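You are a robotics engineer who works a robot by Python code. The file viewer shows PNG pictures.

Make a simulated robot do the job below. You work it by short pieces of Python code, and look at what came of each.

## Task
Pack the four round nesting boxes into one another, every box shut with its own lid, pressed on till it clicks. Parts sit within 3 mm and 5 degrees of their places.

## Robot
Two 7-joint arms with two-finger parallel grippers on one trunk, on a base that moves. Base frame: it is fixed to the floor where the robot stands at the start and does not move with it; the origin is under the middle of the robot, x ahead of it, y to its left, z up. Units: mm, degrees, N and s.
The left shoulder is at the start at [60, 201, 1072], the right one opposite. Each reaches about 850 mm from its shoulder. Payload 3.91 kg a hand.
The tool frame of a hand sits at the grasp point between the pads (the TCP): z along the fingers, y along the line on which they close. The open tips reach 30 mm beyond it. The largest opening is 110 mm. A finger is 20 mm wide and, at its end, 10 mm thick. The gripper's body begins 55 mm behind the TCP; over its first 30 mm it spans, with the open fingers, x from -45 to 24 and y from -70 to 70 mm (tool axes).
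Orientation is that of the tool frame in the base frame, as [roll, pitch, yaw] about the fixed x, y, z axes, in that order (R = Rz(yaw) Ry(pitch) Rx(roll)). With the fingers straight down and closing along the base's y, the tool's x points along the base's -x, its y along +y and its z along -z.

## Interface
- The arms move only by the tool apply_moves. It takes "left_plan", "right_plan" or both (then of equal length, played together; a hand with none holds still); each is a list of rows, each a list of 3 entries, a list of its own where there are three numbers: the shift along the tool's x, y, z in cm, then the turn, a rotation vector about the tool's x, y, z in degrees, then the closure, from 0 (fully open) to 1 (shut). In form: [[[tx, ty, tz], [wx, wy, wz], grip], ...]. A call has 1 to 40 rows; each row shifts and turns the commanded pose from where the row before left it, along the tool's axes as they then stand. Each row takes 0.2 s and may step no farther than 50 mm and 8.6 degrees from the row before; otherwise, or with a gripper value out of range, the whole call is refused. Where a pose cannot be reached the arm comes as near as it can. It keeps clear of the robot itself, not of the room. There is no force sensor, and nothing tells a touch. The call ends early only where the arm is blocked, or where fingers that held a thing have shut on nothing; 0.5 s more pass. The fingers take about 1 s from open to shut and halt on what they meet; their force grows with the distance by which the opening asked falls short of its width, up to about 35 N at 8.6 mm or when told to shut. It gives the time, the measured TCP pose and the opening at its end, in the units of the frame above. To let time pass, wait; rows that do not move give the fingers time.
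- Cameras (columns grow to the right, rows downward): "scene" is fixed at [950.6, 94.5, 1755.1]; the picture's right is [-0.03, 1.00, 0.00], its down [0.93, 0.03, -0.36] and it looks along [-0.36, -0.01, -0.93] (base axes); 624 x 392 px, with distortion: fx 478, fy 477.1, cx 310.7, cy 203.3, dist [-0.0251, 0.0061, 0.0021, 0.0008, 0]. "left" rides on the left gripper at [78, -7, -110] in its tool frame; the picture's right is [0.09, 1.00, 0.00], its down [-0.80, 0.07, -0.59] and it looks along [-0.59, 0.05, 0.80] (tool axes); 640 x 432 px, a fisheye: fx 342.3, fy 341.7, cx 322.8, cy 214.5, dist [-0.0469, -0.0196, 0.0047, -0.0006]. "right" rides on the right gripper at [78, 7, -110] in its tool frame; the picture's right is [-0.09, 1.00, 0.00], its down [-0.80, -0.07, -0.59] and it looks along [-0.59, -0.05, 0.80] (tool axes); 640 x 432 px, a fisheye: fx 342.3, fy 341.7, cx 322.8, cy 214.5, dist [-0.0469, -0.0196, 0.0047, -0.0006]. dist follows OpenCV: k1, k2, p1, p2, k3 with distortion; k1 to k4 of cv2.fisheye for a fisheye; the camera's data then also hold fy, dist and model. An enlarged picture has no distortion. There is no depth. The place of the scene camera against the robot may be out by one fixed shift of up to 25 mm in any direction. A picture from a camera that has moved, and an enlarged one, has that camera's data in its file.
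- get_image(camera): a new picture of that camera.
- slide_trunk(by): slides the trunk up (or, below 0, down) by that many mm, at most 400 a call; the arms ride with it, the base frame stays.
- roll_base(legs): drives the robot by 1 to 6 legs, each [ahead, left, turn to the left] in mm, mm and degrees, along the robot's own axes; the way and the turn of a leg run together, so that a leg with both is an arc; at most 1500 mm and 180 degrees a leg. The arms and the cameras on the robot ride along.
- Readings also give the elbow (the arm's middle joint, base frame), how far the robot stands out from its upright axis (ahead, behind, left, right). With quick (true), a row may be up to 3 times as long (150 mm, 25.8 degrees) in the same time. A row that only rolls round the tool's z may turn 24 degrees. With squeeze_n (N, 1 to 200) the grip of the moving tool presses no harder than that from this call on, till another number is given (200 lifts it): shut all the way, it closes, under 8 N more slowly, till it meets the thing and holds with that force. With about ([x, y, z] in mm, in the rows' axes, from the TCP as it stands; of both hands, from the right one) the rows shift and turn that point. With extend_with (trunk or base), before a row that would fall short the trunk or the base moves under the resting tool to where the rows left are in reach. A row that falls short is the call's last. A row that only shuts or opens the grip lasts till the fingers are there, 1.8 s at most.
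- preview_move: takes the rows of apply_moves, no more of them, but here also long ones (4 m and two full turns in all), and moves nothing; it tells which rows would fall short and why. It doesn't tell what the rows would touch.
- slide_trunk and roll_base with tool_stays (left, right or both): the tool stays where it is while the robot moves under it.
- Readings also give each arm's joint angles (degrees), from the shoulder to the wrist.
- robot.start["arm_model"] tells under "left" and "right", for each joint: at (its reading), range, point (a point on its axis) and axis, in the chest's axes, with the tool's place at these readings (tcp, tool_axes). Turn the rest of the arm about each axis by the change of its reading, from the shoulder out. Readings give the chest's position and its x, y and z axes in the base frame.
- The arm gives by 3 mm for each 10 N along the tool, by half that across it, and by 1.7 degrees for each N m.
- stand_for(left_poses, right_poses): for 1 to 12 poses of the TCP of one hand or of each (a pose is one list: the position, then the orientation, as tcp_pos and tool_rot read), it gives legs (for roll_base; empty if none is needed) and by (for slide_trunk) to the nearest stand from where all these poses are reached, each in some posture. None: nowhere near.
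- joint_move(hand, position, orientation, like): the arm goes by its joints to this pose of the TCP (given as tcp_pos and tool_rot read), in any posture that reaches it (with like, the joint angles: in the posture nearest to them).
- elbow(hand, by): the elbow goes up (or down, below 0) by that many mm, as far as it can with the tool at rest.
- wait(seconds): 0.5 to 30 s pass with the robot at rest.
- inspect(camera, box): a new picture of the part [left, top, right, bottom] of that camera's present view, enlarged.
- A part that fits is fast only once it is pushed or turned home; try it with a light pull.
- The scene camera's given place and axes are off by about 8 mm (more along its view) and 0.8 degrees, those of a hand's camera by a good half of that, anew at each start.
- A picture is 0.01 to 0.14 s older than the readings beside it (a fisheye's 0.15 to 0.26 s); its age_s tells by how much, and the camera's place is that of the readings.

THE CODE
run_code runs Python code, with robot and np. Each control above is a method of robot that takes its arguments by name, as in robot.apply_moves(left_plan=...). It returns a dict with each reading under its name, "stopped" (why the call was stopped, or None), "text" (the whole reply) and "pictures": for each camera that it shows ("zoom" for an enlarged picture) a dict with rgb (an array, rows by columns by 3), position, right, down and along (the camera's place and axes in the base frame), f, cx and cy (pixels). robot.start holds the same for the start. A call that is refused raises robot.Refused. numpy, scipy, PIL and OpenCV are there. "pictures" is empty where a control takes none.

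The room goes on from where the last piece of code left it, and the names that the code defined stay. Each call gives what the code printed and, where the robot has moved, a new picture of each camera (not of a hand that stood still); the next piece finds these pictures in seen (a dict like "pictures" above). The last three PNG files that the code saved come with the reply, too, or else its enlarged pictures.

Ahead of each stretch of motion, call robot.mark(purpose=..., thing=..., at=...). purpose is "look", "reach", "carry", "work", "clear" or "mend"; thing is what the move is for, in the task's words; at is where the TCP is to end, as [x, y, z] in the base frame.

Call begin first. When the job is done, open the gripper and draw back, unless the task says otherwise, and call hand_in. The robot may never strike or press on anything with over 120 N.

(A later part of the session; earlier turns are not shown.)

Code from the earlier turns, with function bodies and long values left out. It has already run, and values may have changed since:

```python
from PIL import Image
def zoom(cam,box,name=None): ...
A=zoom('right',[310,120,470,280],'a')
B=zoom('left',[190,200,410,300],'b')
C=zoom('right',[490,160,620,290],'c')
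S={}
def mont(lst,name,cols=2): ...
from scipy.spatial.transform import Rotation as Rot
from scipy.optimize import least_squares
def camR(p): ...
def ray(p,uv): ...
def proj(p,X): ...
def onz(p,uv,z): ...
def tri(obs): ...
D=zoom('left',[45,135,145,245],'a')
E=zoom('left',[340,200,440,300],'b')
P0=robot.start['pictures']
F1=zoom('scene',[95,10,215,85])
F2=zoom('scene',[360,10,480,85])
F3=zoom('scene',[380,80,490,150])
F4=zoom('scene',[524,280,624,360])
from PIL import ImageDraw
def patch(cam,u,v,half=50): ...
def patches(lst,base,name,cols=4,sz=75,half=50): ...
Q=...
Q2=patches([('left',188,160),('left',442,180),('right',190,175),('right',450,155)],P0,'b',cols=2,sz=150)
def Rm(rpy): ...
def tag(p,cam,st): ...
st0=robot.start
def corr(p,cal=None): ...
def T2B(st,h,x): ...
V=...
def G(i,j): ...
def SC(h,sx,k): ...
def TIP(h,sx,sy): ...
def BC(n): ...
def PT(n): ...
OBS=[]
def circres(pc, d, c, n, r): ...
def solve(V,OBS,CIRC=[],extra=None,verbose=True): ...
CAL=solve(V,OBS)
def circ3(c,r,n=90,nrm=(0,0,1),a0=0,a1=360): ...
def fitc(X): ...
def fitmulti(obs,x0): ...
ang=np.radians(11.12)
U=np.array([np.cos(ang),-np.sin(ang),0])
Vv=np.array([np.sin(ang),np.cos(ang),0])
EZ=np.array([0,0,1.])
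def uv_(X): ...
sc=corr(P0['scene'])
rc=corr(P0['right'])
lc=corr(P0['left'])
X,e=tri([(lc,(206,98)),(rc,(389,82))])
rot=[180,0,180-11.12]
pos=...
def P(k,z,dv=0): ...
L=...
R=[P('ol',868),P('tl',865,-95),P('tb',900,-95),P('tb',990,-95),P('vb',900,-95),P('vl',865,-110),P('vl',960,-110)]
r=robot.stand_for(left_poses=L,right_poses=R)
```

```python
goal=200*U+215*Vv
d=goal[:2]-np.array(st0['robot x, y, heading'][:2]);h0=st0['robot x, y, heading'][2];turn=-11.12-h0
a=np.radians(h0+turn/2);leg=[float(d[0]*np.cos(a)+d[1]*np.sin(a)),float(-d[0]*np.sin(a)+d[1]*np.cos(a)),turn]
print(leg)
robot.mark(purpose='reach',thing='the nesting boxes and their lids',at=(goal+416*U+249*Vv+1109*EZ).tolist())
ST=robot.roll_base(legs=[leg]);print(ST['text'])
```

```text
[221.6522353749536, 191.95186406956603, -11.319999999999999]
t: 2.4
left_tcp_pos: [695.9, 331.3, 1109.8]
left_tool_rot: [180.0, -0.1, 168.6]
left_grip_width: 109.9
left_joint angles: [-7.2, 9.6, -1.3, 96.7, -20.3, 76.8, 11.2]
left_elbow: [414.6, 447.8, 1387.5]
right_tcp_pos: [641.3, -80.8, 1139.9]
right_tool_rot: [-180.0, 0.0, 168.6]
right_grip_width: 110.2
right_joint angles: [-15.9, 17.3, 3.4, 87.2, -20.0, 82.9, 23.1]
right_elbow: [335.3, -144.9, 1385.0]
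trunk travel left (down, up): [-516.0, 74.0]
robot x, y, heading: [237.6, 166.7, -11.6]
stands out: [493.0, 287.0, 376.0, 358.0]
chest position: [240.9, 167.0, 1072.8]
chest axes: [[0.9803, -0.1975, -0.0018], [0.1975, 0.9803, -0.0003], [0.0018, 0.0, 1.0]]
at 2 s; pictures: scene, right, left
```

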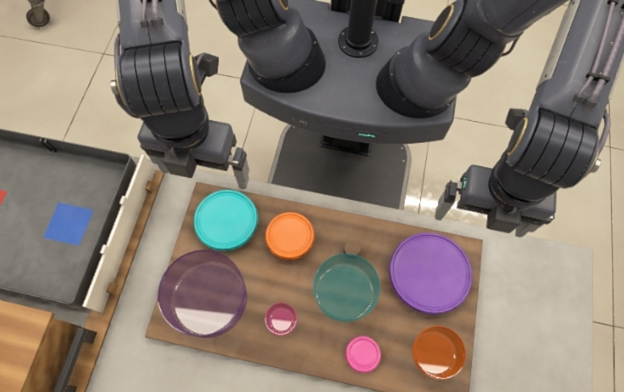

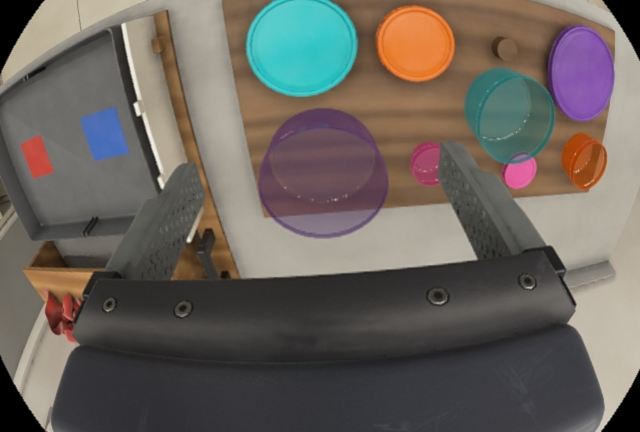

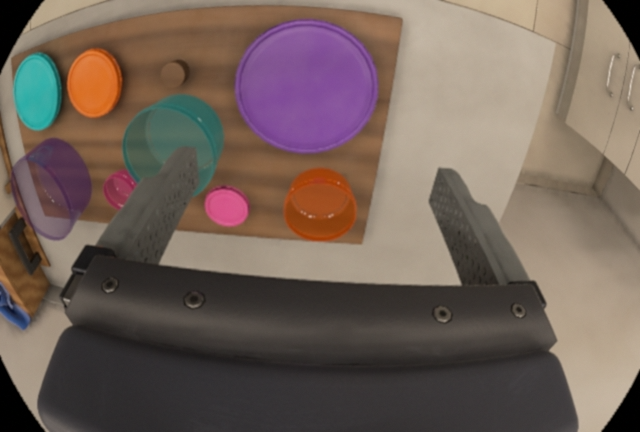

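```python
st1=ST
P1={k:tag(dict(v),k,ST) for k,v in seen.items()}
def zm(cam,box):
    W,H=(624,392) if cam=='scene' else (640,432)
    box=[int(max(0,box[0])),int(max(0,box[1])),int(min(W,box[2])),int(min(H,box[3]))]
    return tag(zoom(cam,box),cam,ST)
def zc(cam,u,v,h): return zm(cam,[u-h,v-h,u+h,v+h])
H1={'Lpl':zc('left',227,207,32),'Lob':zc('left',320,205,50),'Lvl':zc('left',307,86,80),'Ltb':zc('left',174,125,72),
'Rvb':zc('right',323,172,75),'Rpb':zc('right',430,163,32),'Rtb':zc('right',510,112,80),'Rob':zc('right',583,162,40),
'Rtl':zc('right',302,60,60),'Rol':zc('right',415,48,48),'Lol':zc('left',68,88,62),'Lvb':zc('left',72,190,68)}
mont([H1[k]['rgb'] for k in ['Lpl','Lob','Lvl','Ltb']],'a')
mont([H1[k]['rgb'] for k in ['Rvb','Rpb','Rtb','Rob']],'b')
mont([H1[k]['rgb'] for k in ['Rtl','Rol','Lol','Lvb']],'c')
```

```text
at 2 s; pictures: a.png, b.png, c.png
```

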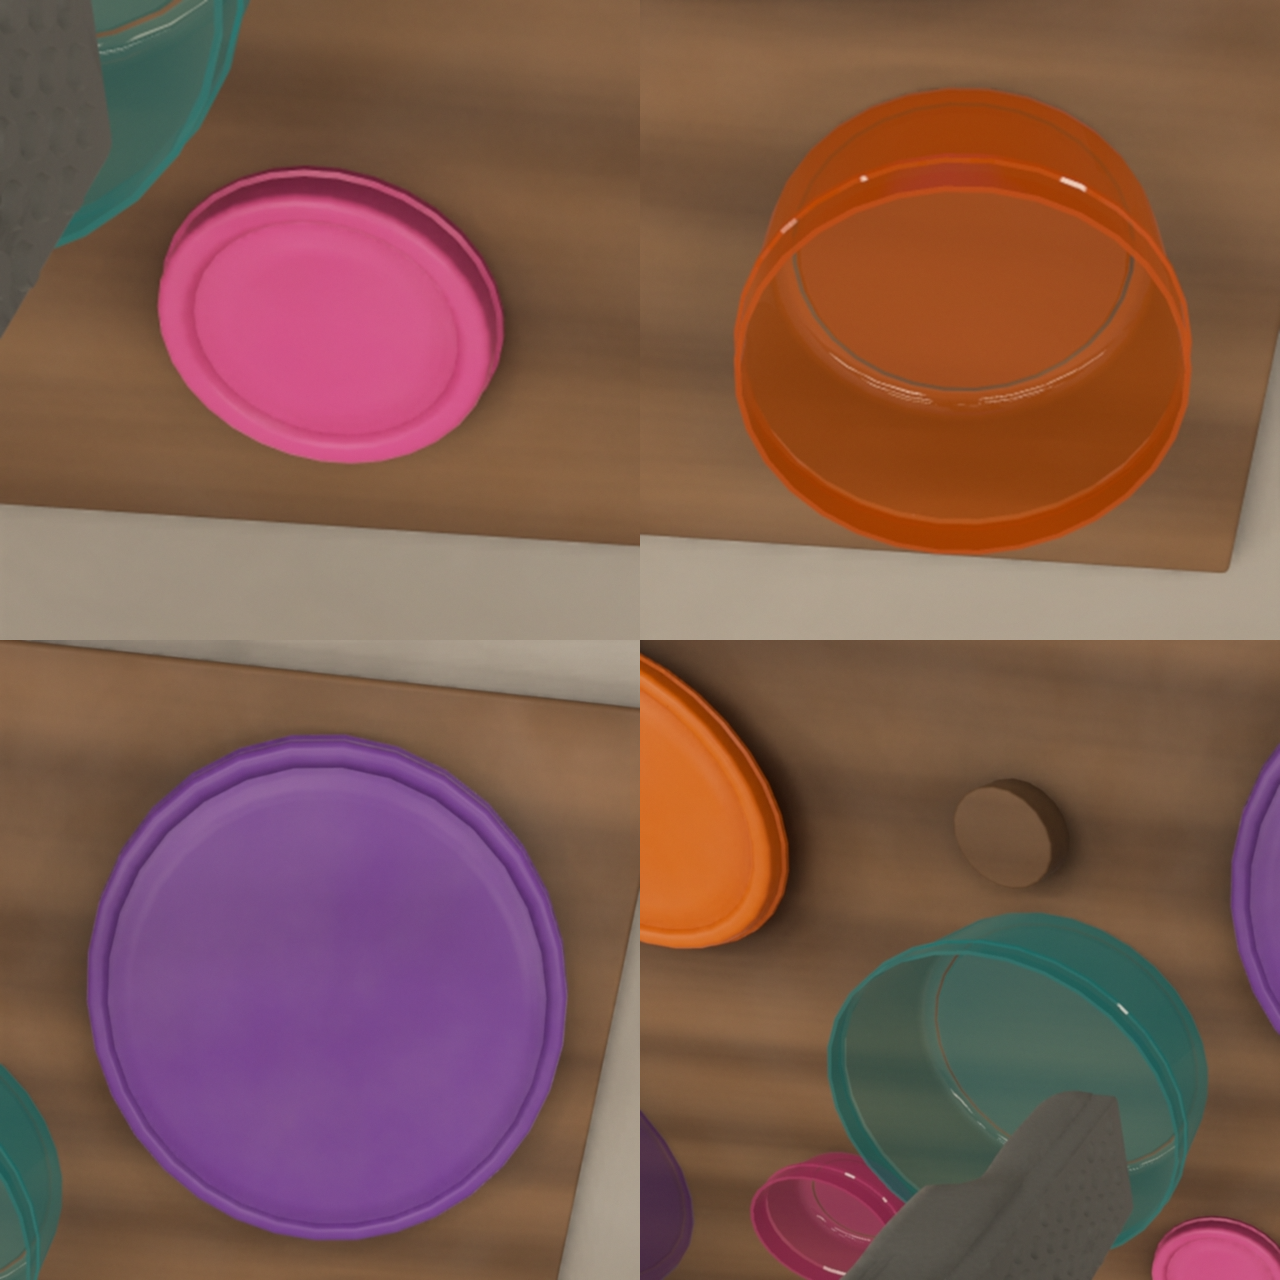

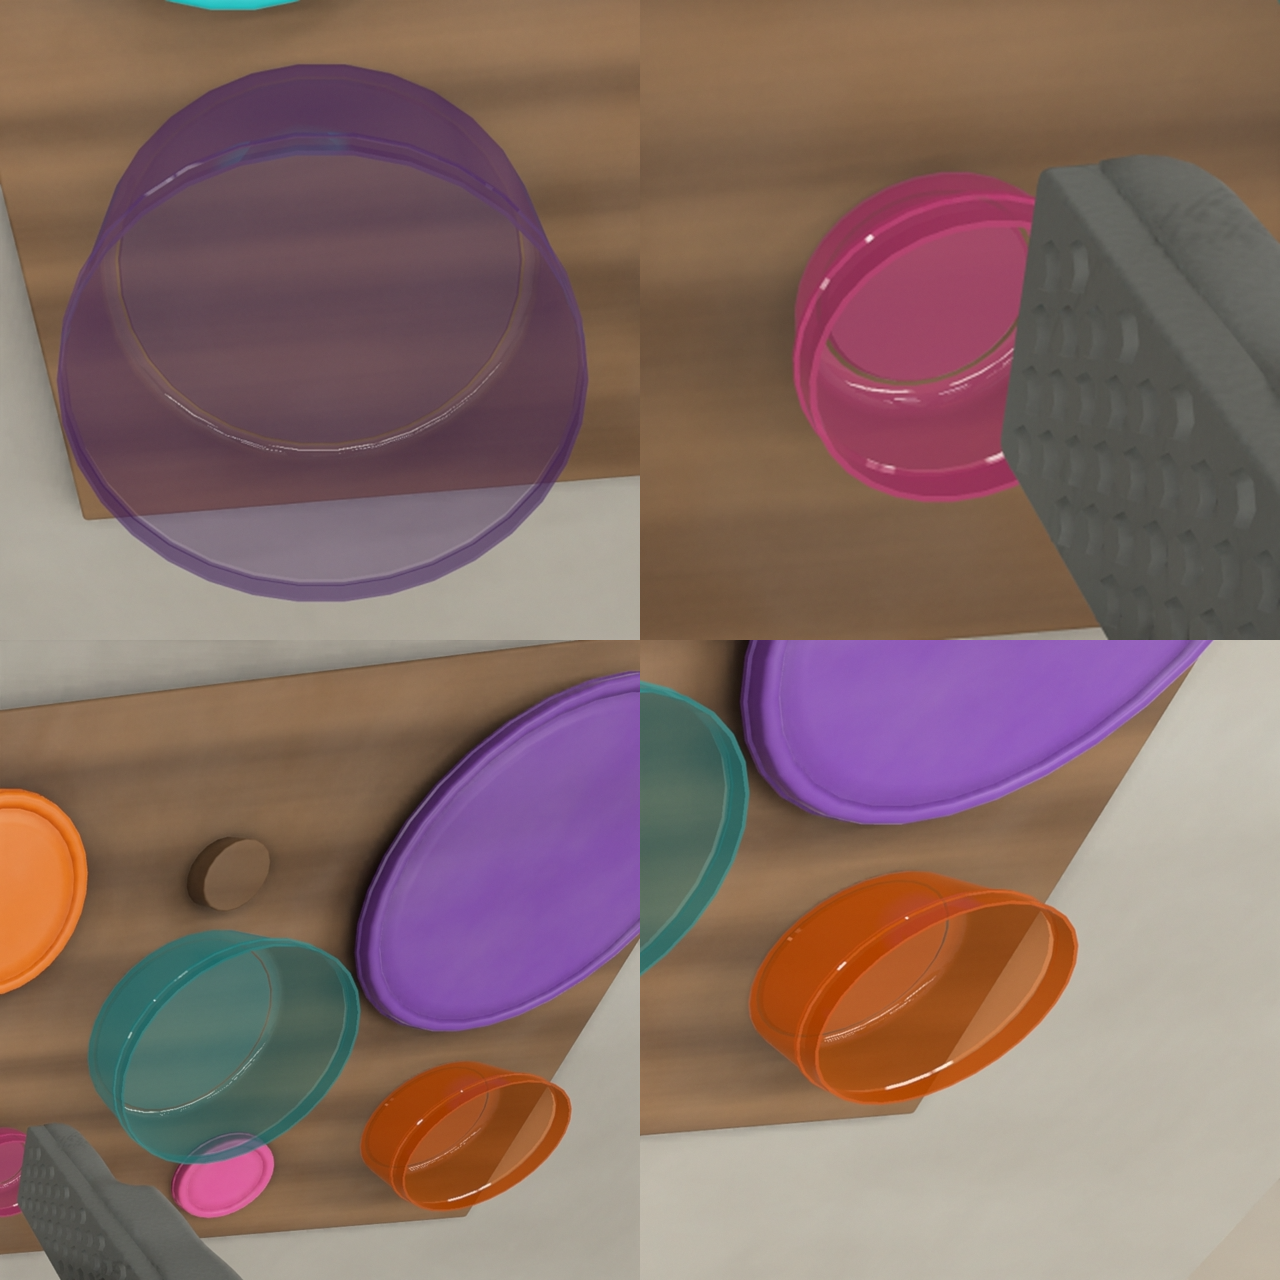

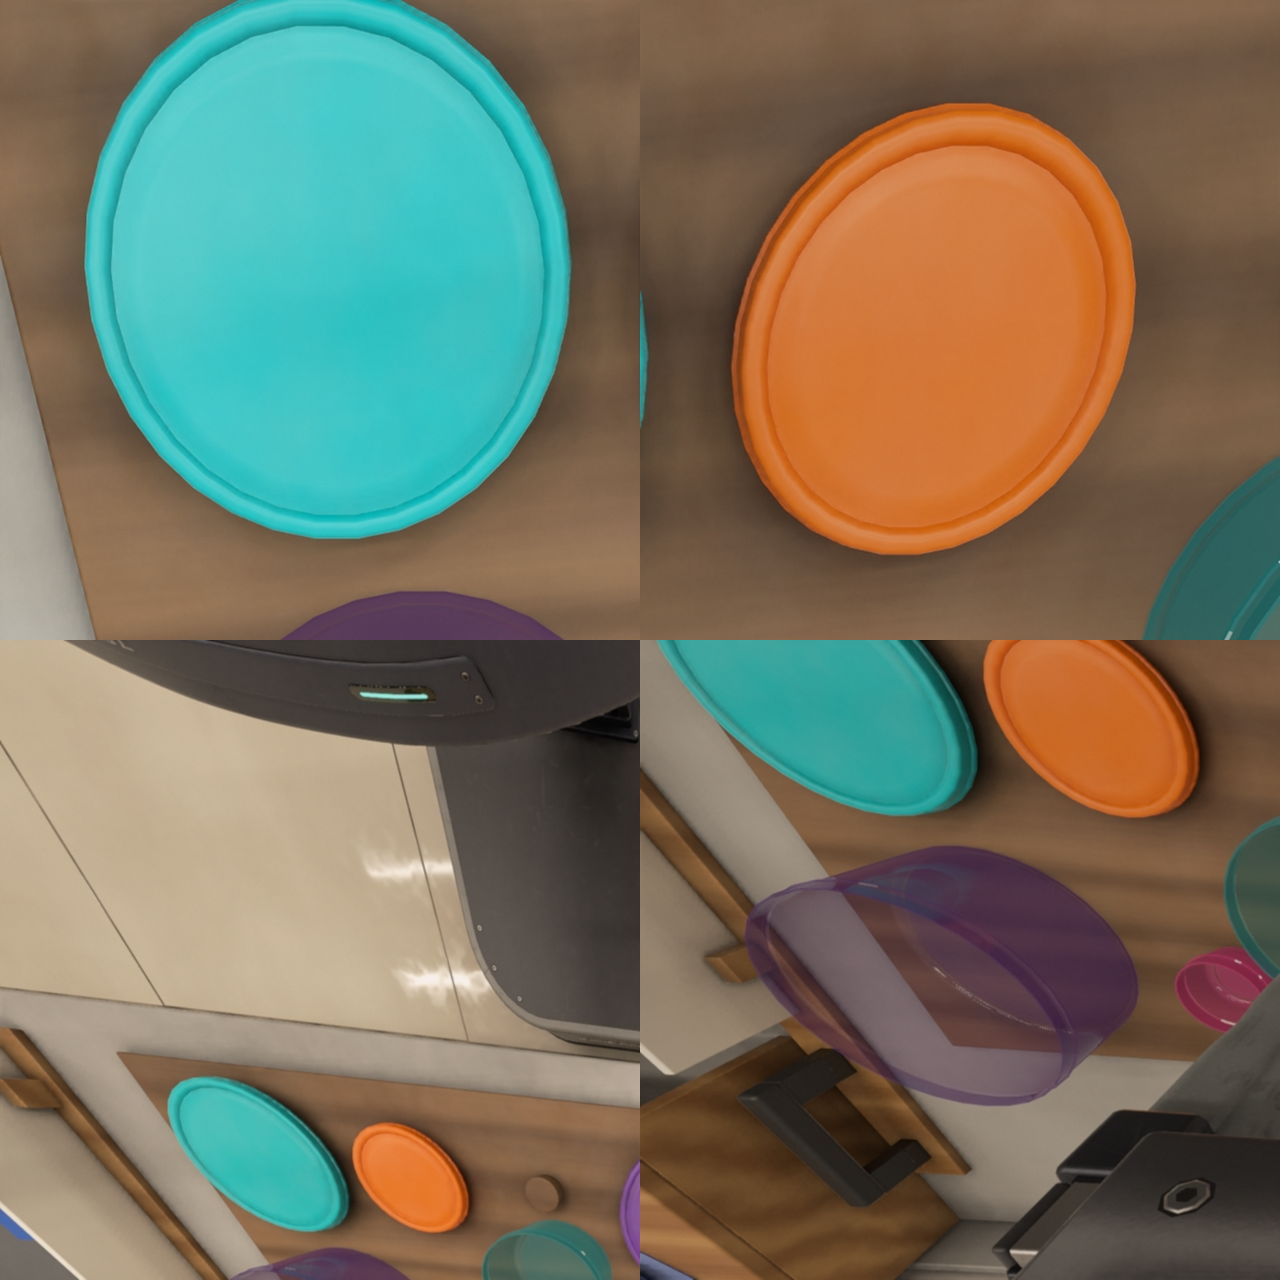

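```python
def corr(p,cal=None):
    cal=cal or CAL
    c=np.array(cal[p['cam']],float)
    k='n_%s_%.1f'%(p['cam'],p['st']['t'])
    if k in cal: c=c+cal[k]
    if '_R' not in p: p['_R']=camR(p)
    R=p['_R'];q=dict(p);q.pop('_R')
    q['position']=np.array(p['position'])+c[:3]@R
    R2=Rot.from_rotvec(np.radians(c[3:6])).as_matrix()@R
    q['right'],q['down'],q['along']=R2;return q
def addnoise(st,hs=('left','right')):
    for h in hs: V['n_%s_%.1f'%(h,st['t'])]=(np.zeros(6),[.3,.3,.3,.06,.06,.06])
addnoise(st0);addnoise(st1)
V['c3']=(np.array([940,370.]),None);V['c4']=(np.array([830,-230.]),None)
OBS+=[(H1['Lob'],(588,573),BC('c3'),.06),(H1['Rob'],(276,473),BC('c3'),.06),(H1['Rvb'],(85,521),BC('c4'),.06),(H1['Lvb'],(313,406),BC('c4'),.06),(S['vb'],(90,362),BC('c4'),.06),
(H1['Ltb'],(365,195),PT('peg'),.06),(H1['Rtb'],(236,234),PT('peg'),.06),(H1['Lol'],(116,412),BC('c1'),.1)]
def CI(n): return lambda v,p:(v[n][:3],EZ,v[n][3])
for k,z,r in [('pb',855,29),('ob',870,45),('tb',886,61),('vb',900,77),('pl',837,25),('ol',848,41),('tl',848,57),('vl',848,73)]: V[k]=(np.r_[pos[k],z,r].astype(float),None)
CIRC=[(p,np.array(uv,float),CI(k),.06) for k,p,uv in [
('tl',S['tl'],[(173,195),(320,63),(446,190),(305,321)]),('tl',A,[(105,255),(262,120),(413,232),(245,383)]),('tl',H1['Rtl'],[(112,265),(325,26),(543,268),(330,514)]),
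('vl',S['vl'],[(165,175),(300,43),(458,198),(322,328)]),('vl',H1['Lvl'],[(108,350),(325,127),(546,358),(330,582)]),
('ol',S['ol'],[(197,196),(314,85),(425,195),(310,303)]),('ol',H1['Rol'],[(128,358),(325,145),(465,300),(265,527)]),
('pl',S['pl'],[(220,188),(305,96),(396,190),(308,280)]),('pl',H1['Lpl'],[(194,315),(315,220),(459,342),(340,436)]),
('vb',S['vb'],[(141,200),(315,26),(200,328)]),('vb',H1['Rvb'],[(59,375),(325,602),(587,380),(150,540),(500,537)]),('vb',H1['Lvb'],[(105,298),(355,465)]),
('pb',S['pb'],[(210,198),(312,95),(415,198)]),('pb',H1['Rpb'],[(169,385),(303,501)]),('pb',H1['Ltb'],[(111,570)]),('pb',H1['Lvb'],[(535,344),(595,392)]),
('tb',S['tb'],[(171,222),(315,79),(459,220)]),('tb',H1['Ltb'],[(187,415),(215,500),(215,350)]),('tb',H1['Rtb'],[(360,372),(195,523),(300,478)]),
('ob',S['ob'],[(310,49),(459,205)]),('ob',H1['Lob'],[(95,368),(320,554),(551,372)]),('ob',H1['Rob'],[(438,305),(240,463)])]]
import time;t=time.time();CAL=solve(V,OBS,CIRC);print(time.time()-t)
```

```text
circ scene 4 0.0 0.018
circ right 4 0.008 0.021
circ right 4 -0.007 0.014
circ scene 4 0.011 0.016
circ left 4 -0.005 0.022
circ scene 4 0.003 0.003
circ right 4 -0.001 0.007
circ scene 4 -0.01 0.003
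circ left 4 0.007 0.015
circ scene 3 0.011 0.021
circ right 5 -0.004 0.095
circ left 2 0.017 0.013
circ scene 3 -0.004 0.015
circ right 2 0.024 0.032
circ left 1 0.005 0.0
circ left 2 -0.03 0.048
circ scene 3 0.019 0.03
circ left 3 -0.015 0.074
circ right 3 0.006 0.037
circ scene 2 0.012 0.003
circ left 3 0.004 0.009
circ right 2 -0.016 0.004
scene [-12.73, -11.72, 1.36, -0.36, -0.38, -0.57] [1.12, 1.44, 1.43, 0.1, 0.07, 0.06]
left [2.61, -1.64, 6.61, -0.2, -0.25, 0.17] [0.31, 0.74, 1.1, 0.12, 0.07, 0.06]
right [1.61, 0.37, 6.31, 0.25, -0.3, -0.26] [0.29, 0.74, 1.08, 0.12, 0.07, 0.06]
grid [406.18, -295.38, 751.04, 11.11] [2.27, 1.12, 0.89, 0.06]
screw [23.47, 25.15, 45.81, -64.94] [0.56, 0.24, 0.44, 1.19]
tip [9.66, 0.76, 29.19] [0.12, 0.29, 1.03]
c1 [525.18, -168.83] [0.74, 0.51]
c2 [642.88, 428.12] [0.92, 0.76]
zb [827.64] [1.25]
peg [670.66, 160.94, 845.35] [0.71, 0.45, 1.25]
n_left_0.0 [0.15, -0.01, 0.12, -0.0, -0.03, -0.02] [0.3, 0.28, 0.3, 0.05, 0.05, 0.05]
n_right_0.0 [0.02, 0.08, -0.06, 0.04, -0.03, 0.0] [0.28, 0.29, 0.28, 0.05, 0.05, 0.05]
n_left_2.4 [-0.12, -0.01, -0.09, -0.0, 0.03, 0.02] [0.29, 0.29, 0.29, 0.05, 0.05, 0.05]
n_right_2.4 [-0.01, -0.07, 0.09, -0.03, 0.02, -0.01] [0.28, 0.29, 0.29, 0.05, 0.05, 0.05]
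c3 [965.08, 364.85] [1.3, 0.85]
c4 [848.46, -232.55] [1.03, 0.86]
pb [812.81, 26.07, 857.83, 29.3] [0.85, 0.65, 1.45, 0.46]
ob [867.36, 312.01, 874.92, 44.68] [1.01, 0.6, 1.62, 0.38]
tb [756.02, 146.31, 889.68, 61.02] [0.78, 0.54, 1.57, 0.58]
vb [774.46, -116.4, 906.47, 76.63] [0.83, 0.54, 1.52, 0.39]
pl [871.19, 179.63, 836.27, 25.37] [0.94, 0.65, 1.58, 0.25]
ol [646.72, 36.04, 848.22, 41.09] [0.7, 0.53, 1.81, 0.25]
tl [615.74, -95.57, 848.2, 57.12] [0.7, 0.38, 1.37, 0.2]
vl [716.61, 312.61, 848.28, 72.77] [0.76, 0.52, 1.83, 0.35]
2.1343512535095215
at 2 s; pictures: none, as the robot has not moved
```

```python
G1=zm('right',[420,130,540,250]);G2=zm('left',[90,140,210,260])
G3=zm('scene',[205,130,269,194]);G4=zm('scene',[420,170,484,234])
def drawpts(p,lines,name=None,scale=1):
    im=Image.fromarray(p['rgb'])
    if scale!=1: im=im.resize((im.width*scale,im.height*scale),Image.BICUBIC)
    d=ImageDraw.Draw(im);q=corr(p)
    for X,col in lines:
        uv=(proj(q,X)+.5)*scale-.5
        if len(uv)>8:
            for a in uv: d.ellipse([a[0]-1,a[1]-1,a[0]+1,a[1]+1],fill=col)
        else: d.line([tuple(a) for a in uv],fill=col,width=1)
    if name: im.save(name+'.png')
    return np.array(im)
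def fgrid(st,h,sy,x):
    w=st[h+'_grip_width']/2;L=[]
    for t in (0,5,10,15): L.append((T2B(st,h,[[x,sy*(w+t),30],[x,sy*(w+t),-40]]),'yellow' if t==10 else 'red'))
    for z in range(30,-41,-10): L.append((T2B(st,h,[[x,sy*w,z],[x,sy*(w+15),z]]),'cyan'))
    return L
mont([drawpts(G1,fgrid(ST,'right',1,9.7)),drawpts(G2,fgrid(ST,'left',-1,9.7)),G1['rgb'],G2['rgb']],'a')
mont([drawpts(F1,fgrid(st0,'right',1,-9.7)+fgrid(st0,'right',-1,-9.7),scale=2),drawpts(F2,fgrid(st0,'left',1,-9.7)+fgrid(st0,'left',-1,-9.7),scale=2)],'b',1)
mont([G3['rgb'],G4['rgb']],'c')
```

```text
at 2 s; pictures: a.png, b.png, c.png
```

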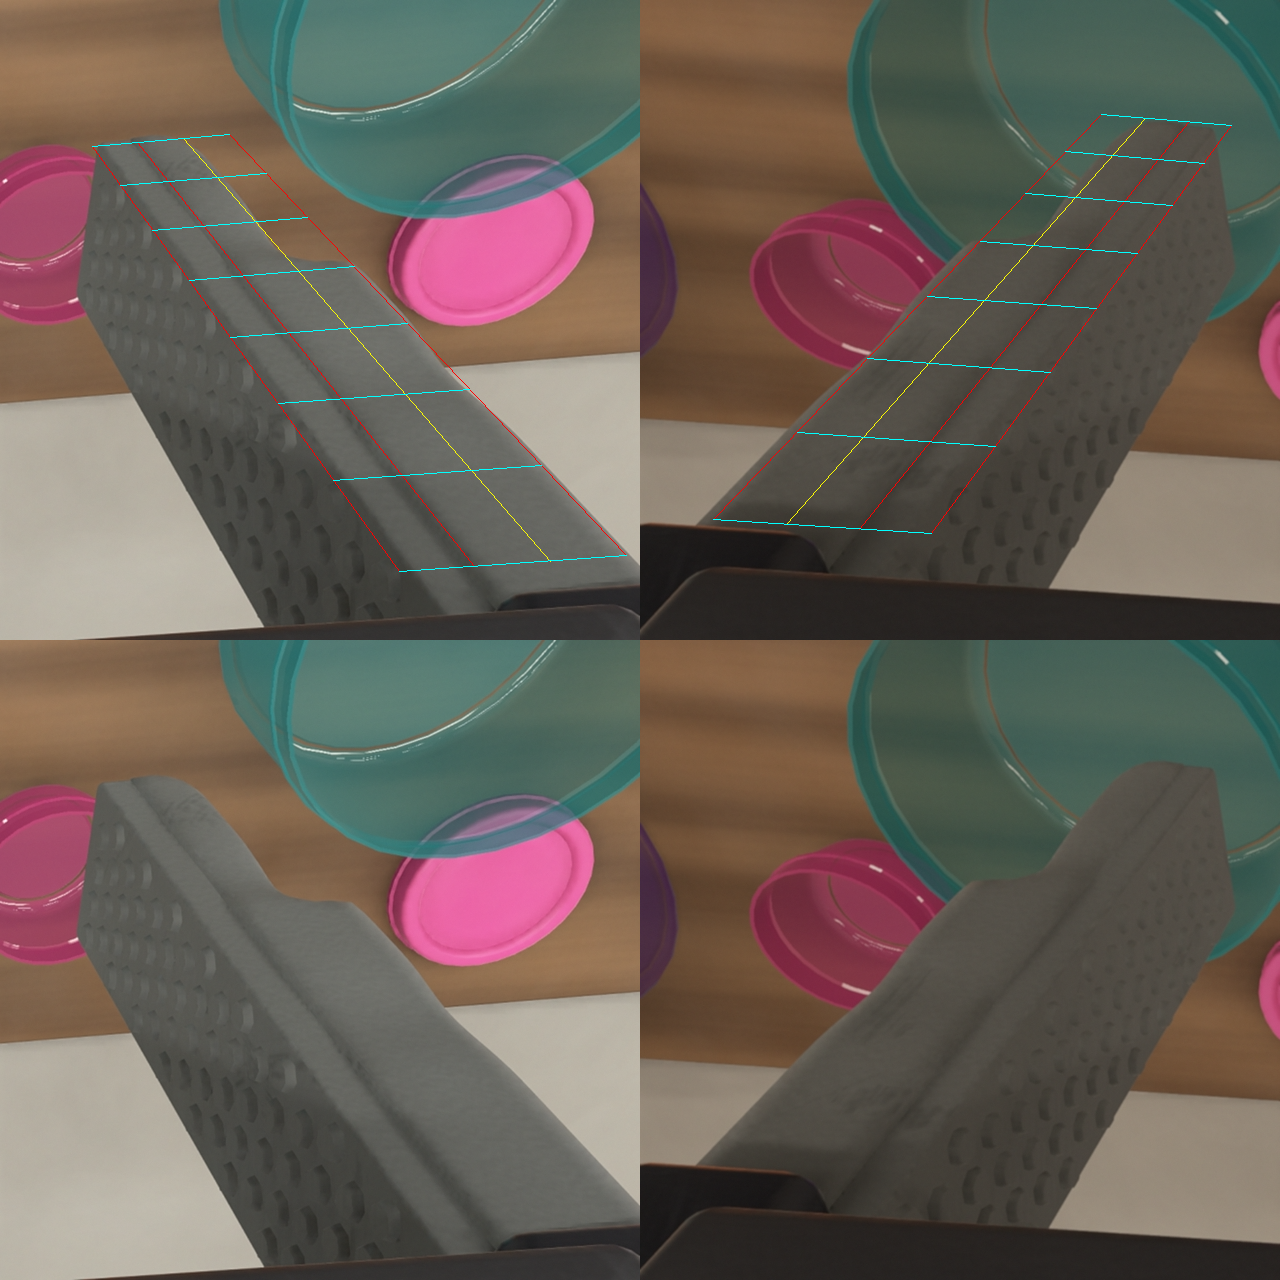

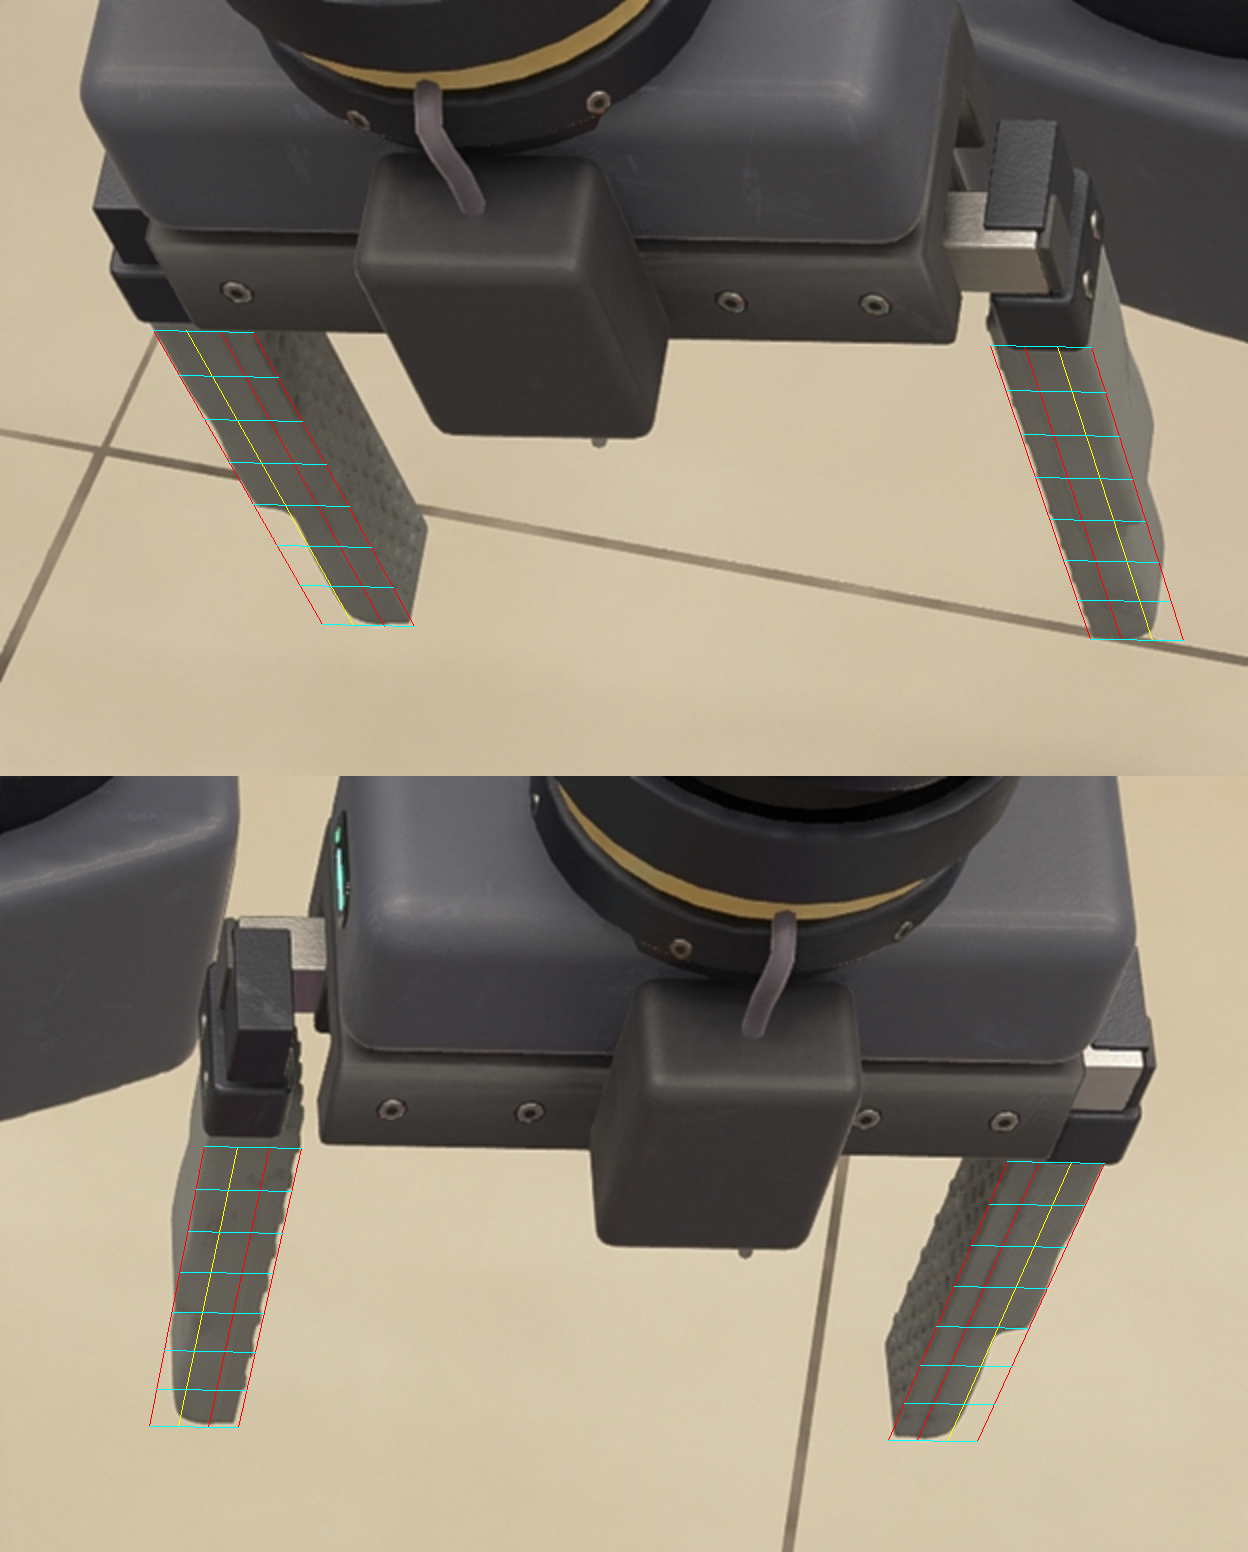

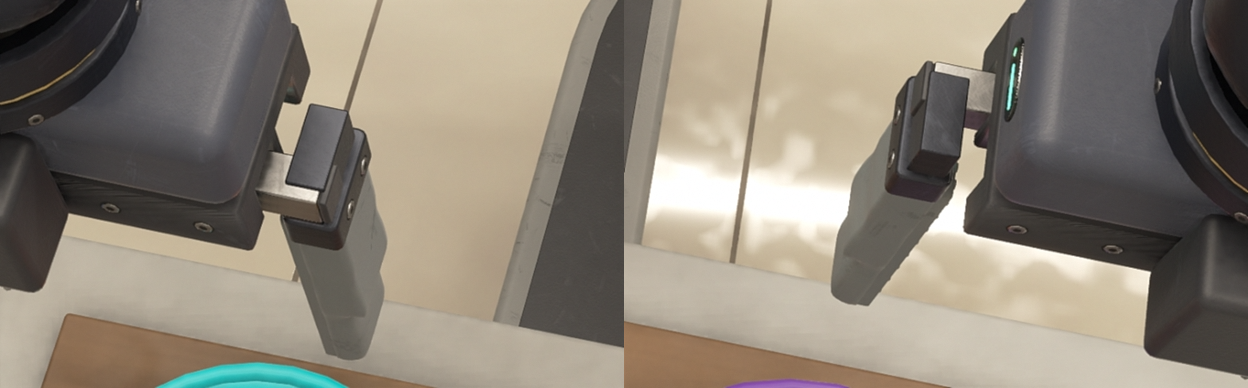

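```python
from scipy.interpolate import BSpline
from scipy.spatial.transform import Slerp
R0=np.c_[-U,Vv,-EZ]
CMD={h:{'p':np.array(ST[h+'_tcp_pos'],float),'R':Rm(ST[h+'_tool_rot']),'w':110.} for h in('left','right')}
def curve(pts):
    pts=np.array(pts,float);n=len(pts);k=min(2,n-1)
    kn=np.r_[[0]*k,np.linspace(0,1,n-k+1),[1]*k];X=BSpline(kn,pts,k)(np.linspace(0,1,400))
    s=np.r_[0,np.cumsum(np.linalg.norm(np.diff(X,axis=0),axis=1))]
    if s[-1]<1e-9: return (lambda f:X[0]),0
    return (lambda f:np.array([np.interp(f*s[-1],s,X[:,i]) for i in range(3)])),s[-1]
ease=lambda t:0.5-0.5*np.cos(np.pi*np.clip(t,0,1))
def poses(h,n,pts=(),R=None,w=None,wspan=(0,.7),rspan=(0,1),lin=False,start=None):
    c=start or CMD[h];f,L=curve([c['p']]+list(pts) if len(pts) else [c['p'],c['p']])
    sl=Slerp([0,1],Rot.from_matrix([c['R'],c['R'] if R is None else R]));out=[]
    for i in range(1,n+1):
        t=i/n;e=t if lin else ease(t)
        if w is None: ww=c['w']
        else: ww=w if t>wspan[0] else c['w']
        out.append({'p':f(e),'R':sl(float(ease((t-rspan[0])/(rspan[1]-rspan[0])))).as_matrix(),'w':ww})
    return out
def rows(h,ps):
    c=CMD[h];out=[]
    for q in ps:
        out.append([(c['R'].T@(q['p']-c['p'])/10).tolist(),np.degrees(Rot.from_matrix(c['R'].T@q['R']).as_rotvec()).tolist(),float(np.clip(1-q['w']/110,0,1))]);c=q
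    return out
def report(hs=('left','right')):
    print('t',ST['t'],'stopped',ST['stopped'],'chest z',ST['chest position'][2])
    for h in hs:
        p=np.array(ST[h+'_tcp_pos']);dR=np.degrees(Rot.from_matrix(Rm(ST[h+'_tool_rot'])@CMD[h]['R'].T).as_rotvec())
        print(h,'tcp',p,'rot',ST[h+'_tool_rot'],'err uvz',np.round(uv_(p-CMD[h]['p'])[0],2).tolist(),'rot err uvz',np.round(uv_(dR)[0],2).tolist(),'w',ST[h+'_grip_width'],'/',round(CMD[h]['w'],1),'q',ST[h+'_joint angles'])
def run(left=None,right=None,preview=False,**kw):
    global ST
    a={}
    if left: a['left_plan']=rows('left',left)
    if right: a['right_plan']=rows('right',right)
    if preview:
        r=robot.preview_move(**a);print(r['text']);return r
    ST=robot.apply_moves(**a,**kw)
    if left: CMD['left']=dict(left[-1])
    if right: CMD['right']=dict(right[-1])
    report([h for h,x in(('left',left),('right',right)) if x])
    if ST['stopped']: print(ST['text'])
def at(k,z,du=0,dv=0): return np.r_[CAL[k][:2],z]+du*U+dv*Vv
ps=poses('left',10,[at('pl',1020),at('pl',890)],R=R0,w=80)
r=run(left=ps,preview=True)
```

```text
every row is in reach
at 2 s; pictures: scene
```

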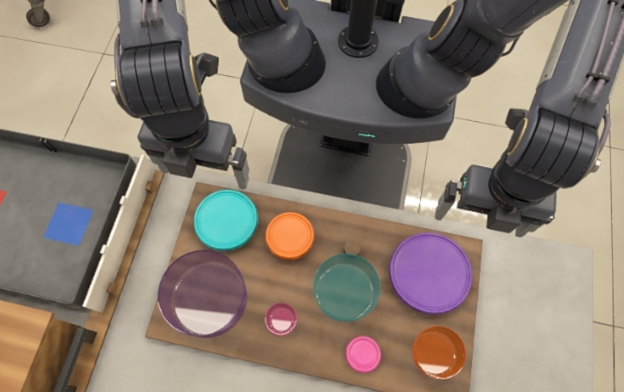

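```python
robot.mark(purpose='reach',thing='lid of the smallest (pink) box',at=at('pl',861).tolist())
run(left=poses('left',12,[at('pl',1020),at('pl',890)],R=R0,w=80))
st2=ST
```

```text
t 5.7 stopped None chest z 1072.7
left tcp [868.6 180.3 889.9] rot [180.0, -0.2, 168.6] err uvz [-2.67, 0.16, -0.1] rot err uvz [0.0, 0.2, -0.28] w 80.1 / 80 q [-7.9, 60.2, -1.7, 62.0, -20.9, 62.0, 17.6]
at 6 s; pictures: scene, left
```

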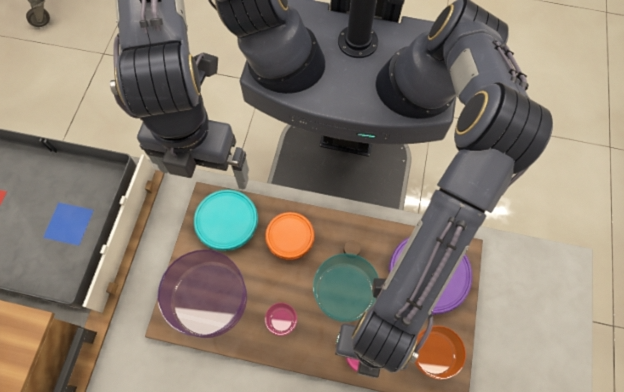

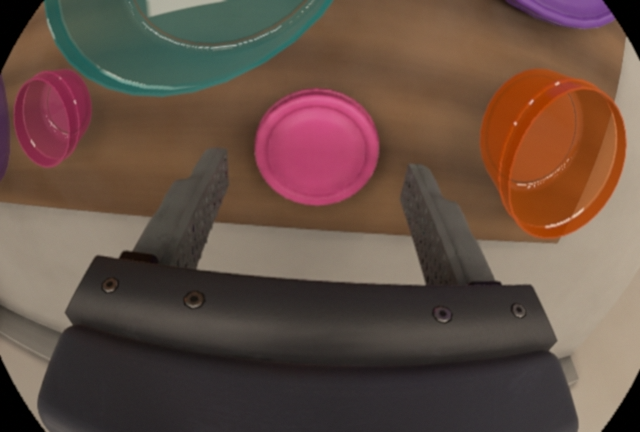

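```python
H2={'pl':zc('left',317,147,72),'pb':zc('left',55,118,52),'ob':zc('left',552,152,87),'tb':zm('left',[100,20,220,140])}
def cc(k,dz=0,dr=0,n=60): return circ3(CAL[k][:3]+dz*EZ,CAL[k][3]+dr,n)
mont([drawpts(H2[k],[(cc(k),'yellow')]) for k in H2],'a')
print(ST['text'])
```

```text
t: 5.7
left_tcp_pos: [868.6, 180.3, 889.9]
left_tool_rot: [180.0, -0.2, 168.6]
left_grip_width: 80.1
left_joint angles: [-7.9, 60.2, -1.7, 62.0, -20.9, 62.0, 17.6]
left_elbow: [626.9, 312.4, 1242.2]
right_tcp_pos: [640.2, -81.8, 1139.6]
right_tool_rot: [-180.0, 0.0, 168.6]
right_grip_width: 110.2
right_joint angles: [-16.0, 17.1, 3.5, 87.4, -20.0, 82.9, 23.1]
right_elbow: [335.6, -143.4, 1383.0]
left joints allow a turn about the tool's z of: [210.0, -180.0]
trunk travel left (down, up): [-516.0, 74.0]
robot x, y, heading: [237.5, 166.6, -11.6]
stands out: [665.0, 287.0, 287.0, 359.0]
chest position: [241.1, 165.6, 1072.7]
chest axes: [[0.9803, -0.1975, -0.0023], [0.1975, 0.9803, 0.0002], [0.0022, -0.0006, 1.0]]
at 6 s; pictures: a.png
```

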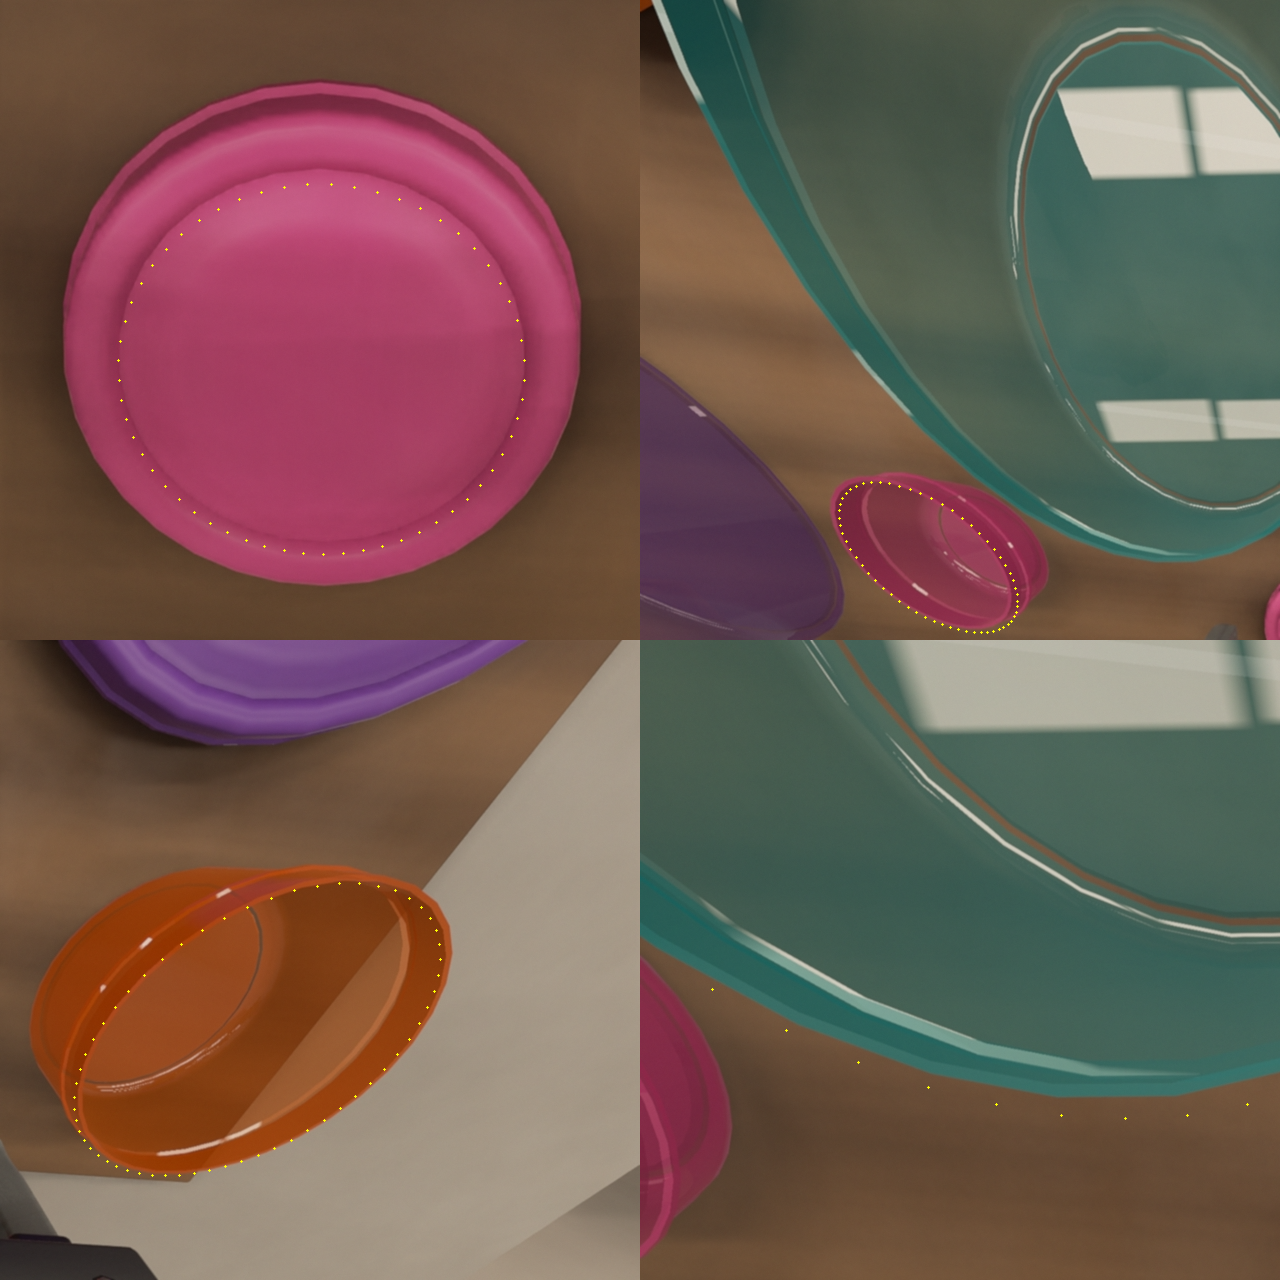

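```python
from scipy import ndimage
def addnoise(st,hs=('left','right')):
    for h in hs: V['n_%s_%.1f'%(h,st['t'])]=(np.zeros(6),[.8,.8,.8,.1,.1,.1])
for s in (st0,st1): addnoise(s)
addnoise(st2,['left'])
# tool-fixed features seen by the hand's own camera carry no pose noise
for q in Q[8:]+Q2: q['st']=dict(q['st'],t=-1.0)
def snap(p,c,r,a0=0,a1=360,n=48,w=2.5,nrm=(0,0,1),cal=None,outer=False):
    q=corr(p,cal);im=ndimage.gaussian_filter(p['rgb'].astype(float),(1,1,0));ds=np.linspace(-w,w,81)
    UV=np.array([proj(q,circ3(c,r+d,n,nrm,a0,a1)) for d in ds]);out=[]
    for j in range(n):
        uv=UV[:,j]
        if uv.min()<2 or uv[:,0].max()>im.shape[1]-3 or uv[:,1].max()>im.shape[0]-3: continue
        pr=np.array([ndimage.map_coordinates(im[:,:,k],[uv[:,1],uv[:,0]],order=1) for k in range(3)]).T
        g=np.linalg.norm(ndimage.gaussian_filter1d(pr,1.5,axis=0,order=1),axis=1);i=int(np.argmax(g))
        if outer:
            pk=[a for a in range(1,80) if g[a]>=g[a-1] and g[a]>g[a+1] and g[a]>.4*g.max()]
            if pk: i=pk[-1]
        if 1<i<79: out.append(uv[i])
    return np.array(out)
def dots(p,uvs,col='yellow',im=None):
    im=Image.fromarray(p['rgb'] if im is None else im);d=ImageDraw.Draw(im)
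    for a in uvs: d.ellipse([a[0]-1,a[1]-1,a[0]+1,a[1]+1],fill=col)
    return np.array(im)
CIRC+=[(p,np.array(uv,float),CI(k),.07) for k,p,uv in [
('pl',H2['pl'],[(119,350),(322,168),(525,350),(325,541)]),
('pb',H2['pb'],[(191,512),(240,472),(338,630),(235,586)]),
('tb',H2['pb'],[(533,562),(300,452),(60,110)]),('tb',H2['tb'],[(470,457),(290,431),(100,352)]),
('ob',H2['ob'],[(452,310),(172,535),(340,468),(355,235)])]]
OBS+=[(H2['ob'],(190,543),BC('c3'),.1)]
CAL=solve(V,OBS,CIRC)
def intool(h,X,st=None):
    # true tool-frame coordinates of a world point, by this state's fitted camera pose
    st=st or ST;p=camof(h,st);q=corr(p);q0=corr(dict(p,st=dict(p['st'],t=-1.)))
    Xr=(np.array(X)-q['position'])@camR(q).T@camR(q0)+q0['position']
    return (Xr-st[h+'_tcp_pos'])@Rm(st[h+'_tool_rot'])
CAMS={}
def camof(h,st):
    k=(h,st['t'])
    if k not in CAMS: CAMS[k]=tag(robot.get_image(camera=h)['pictures'][h],h,st)
    return CAMS[k]
print('lid in tool',np.round(intool('left',CAL['pl'][:3]),2).tolist())
```

```text
circ scene 4 0.004 0.019
circ right 4 0.006 0.023
circ right 4 -0.007 0.013
circ scene 4 0.01 0.015
circ left 4 -0.005 0.023
circ scene 4 0.004 0.009
circ right 4 -0.002 0.006
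circ scene 4 0.007 0.011
circ left 4 0.034 0.034
circ scene 3 0.015 0.021
circ right 5 -0.005 0.095
circ left 2 0.018 0.013
circ scene 3 -0.048 0.028
circ right 2 0.012 0.036
circ left 1 -0.002 0.0
circ left 2 -0.036 0.048
circ scene 3 0.031 0.019
circ left 3 -0.029 0.069
circ right 3 0.006 0.04
circ scene 2 0.025 0.005
circ left 3 -0.013 0.006
circ right 2 -0.022 0.022
circ left 4 -0.016 0.017
circ left 4 0.035 0.117
circ left 3 0.099 0.146
circ left 3 -0.046 0.048
circ left 4 -0.005 0.096
scene [-12.38, -11.63, 2.68, -0.39, -0.37, -0.53] [1.28, 1.45, 1.4, 0.1, 0.08, 0.06]
left [2.64, -1.61, 7.45, -0.26, -0.33, 0.15] [0.13, 0.67, 1.08, 0.11, 0.07, 0.05]
right [1.62, 0.56, 6.95, 0.16, -0.35, -0.21] [0.15, 0.66, 1.08, 0.11, 0.07, 0.05]
grid [405.38, -295.15, 750.69, 11.07] [2.11, 1.46, 0.92, 0.07]
screw [23.0, 25.18, 45.85, -64.29] [0.58, 0.25, 0.45, 1.2]
tip [9.61, 0.57, 29.37] [0.12, 0.3, 0.99]
c1 [525.19, -168.5] [0.77, 0.68]
c2 [642.2, 427.91] [0.9, 0.9]
zb [827.61] [1.25]
peg [670.18, 160.93, 845.24] [0.63, 0.5, 1.27]
n_left_0.0 [0.16, -0.12, -0.37, 0.0, 0.04, 0.03] [0.63, 0.63, 0.68, 0.08, 0.07, 0.07]
n_right_0.0 [0.1, 0.56, 0.26, 0.03, -0.01, -0.02] [0.6, 0.64, 0.67, 0.08, 0.07, 0.07]
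n_left_2.4 [-0.76, -0.16, -0.96, -0.02, 0.06, 0.04] [0.64, 0.63, 0.71, 0.08, 0.08, 0.07]
n_right_2.4 [-0.11, -0.21, 0.29, -0.04, 0.03, -0.05] [0.59, 0.64, 0.6, 0.08, 0.07, 0.07]
c3 [964.18, 364.91] [1.11, 0.91]
c4 [847.68, -231.68] [0.98, 0.91]
pb [811.89, 26.92, 857.32, 29.95] [0.7, 0.58, 1.34, 0.21]
ob [866.9, 311.85, 874.42, 44.81] [0.79, 0.66, 1.35, 0.28]
tb [755.24, 146.2, 890.14, 60.65] [0.6, 0.52, 1.35, 0.36]
vb [773.89, -115.99, 906.23, 76.47] [0.78, 0.61, 1.51, 0.4]
pl [870.06, 179.89, 835.94, 25.07] [0.79, 0.55, 1.48, 0.17]
ol [646.35, 36.11, 848.35, 41.01] [0.63, 0.57, 1.84, 0.25]
tl [615.51, -95.3, 848.4, 56.98] [0.65, 0.51, 1.47, 0.22]
vl [715.87, 312.47, 848.44, 72.68] [0.69, 0.6, 1.85, 0.36]
n_left_5.7 [-0.23, 0.31, 1.34, 0.01, -0.01, 0.04] [0.54, 0.62, 0.7, 0.09, 0.09, 0.08]
lid in tool [-0.61, 0.02, 53.08]
at 6 s; pictures: none, as the robot has not moved
```

```python
def rel(h,du=0,dv=0,dz=0): return CMD[h]['p']+du*U+dv*Vv+dz*EZ
ps=poses('left',4,[rel('left',0.6,0,-29)])
ps+=[dict(ps[-1],w=0)]
run(left=ps,squeeze_n=8)
z=zc('left',317,185,110);Image.fromarray(z['rgb']).save('a.png');H3=z
```

```text
t 8.4 stopped None chest z 1072.7
left tcp [870.  178.2 862.5] rot [179.9, -0.1, 169.0] err uvz [-1.49, -1.63, 1.5] rot err uvz [0.1, 0.1, 0.12] w 65.1 / 0 q [-7.4, 63.1, -2.3, 61.8, -21.1, 59.1, 18.4]
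at 8 s; pictures: scene, left, a.png
```

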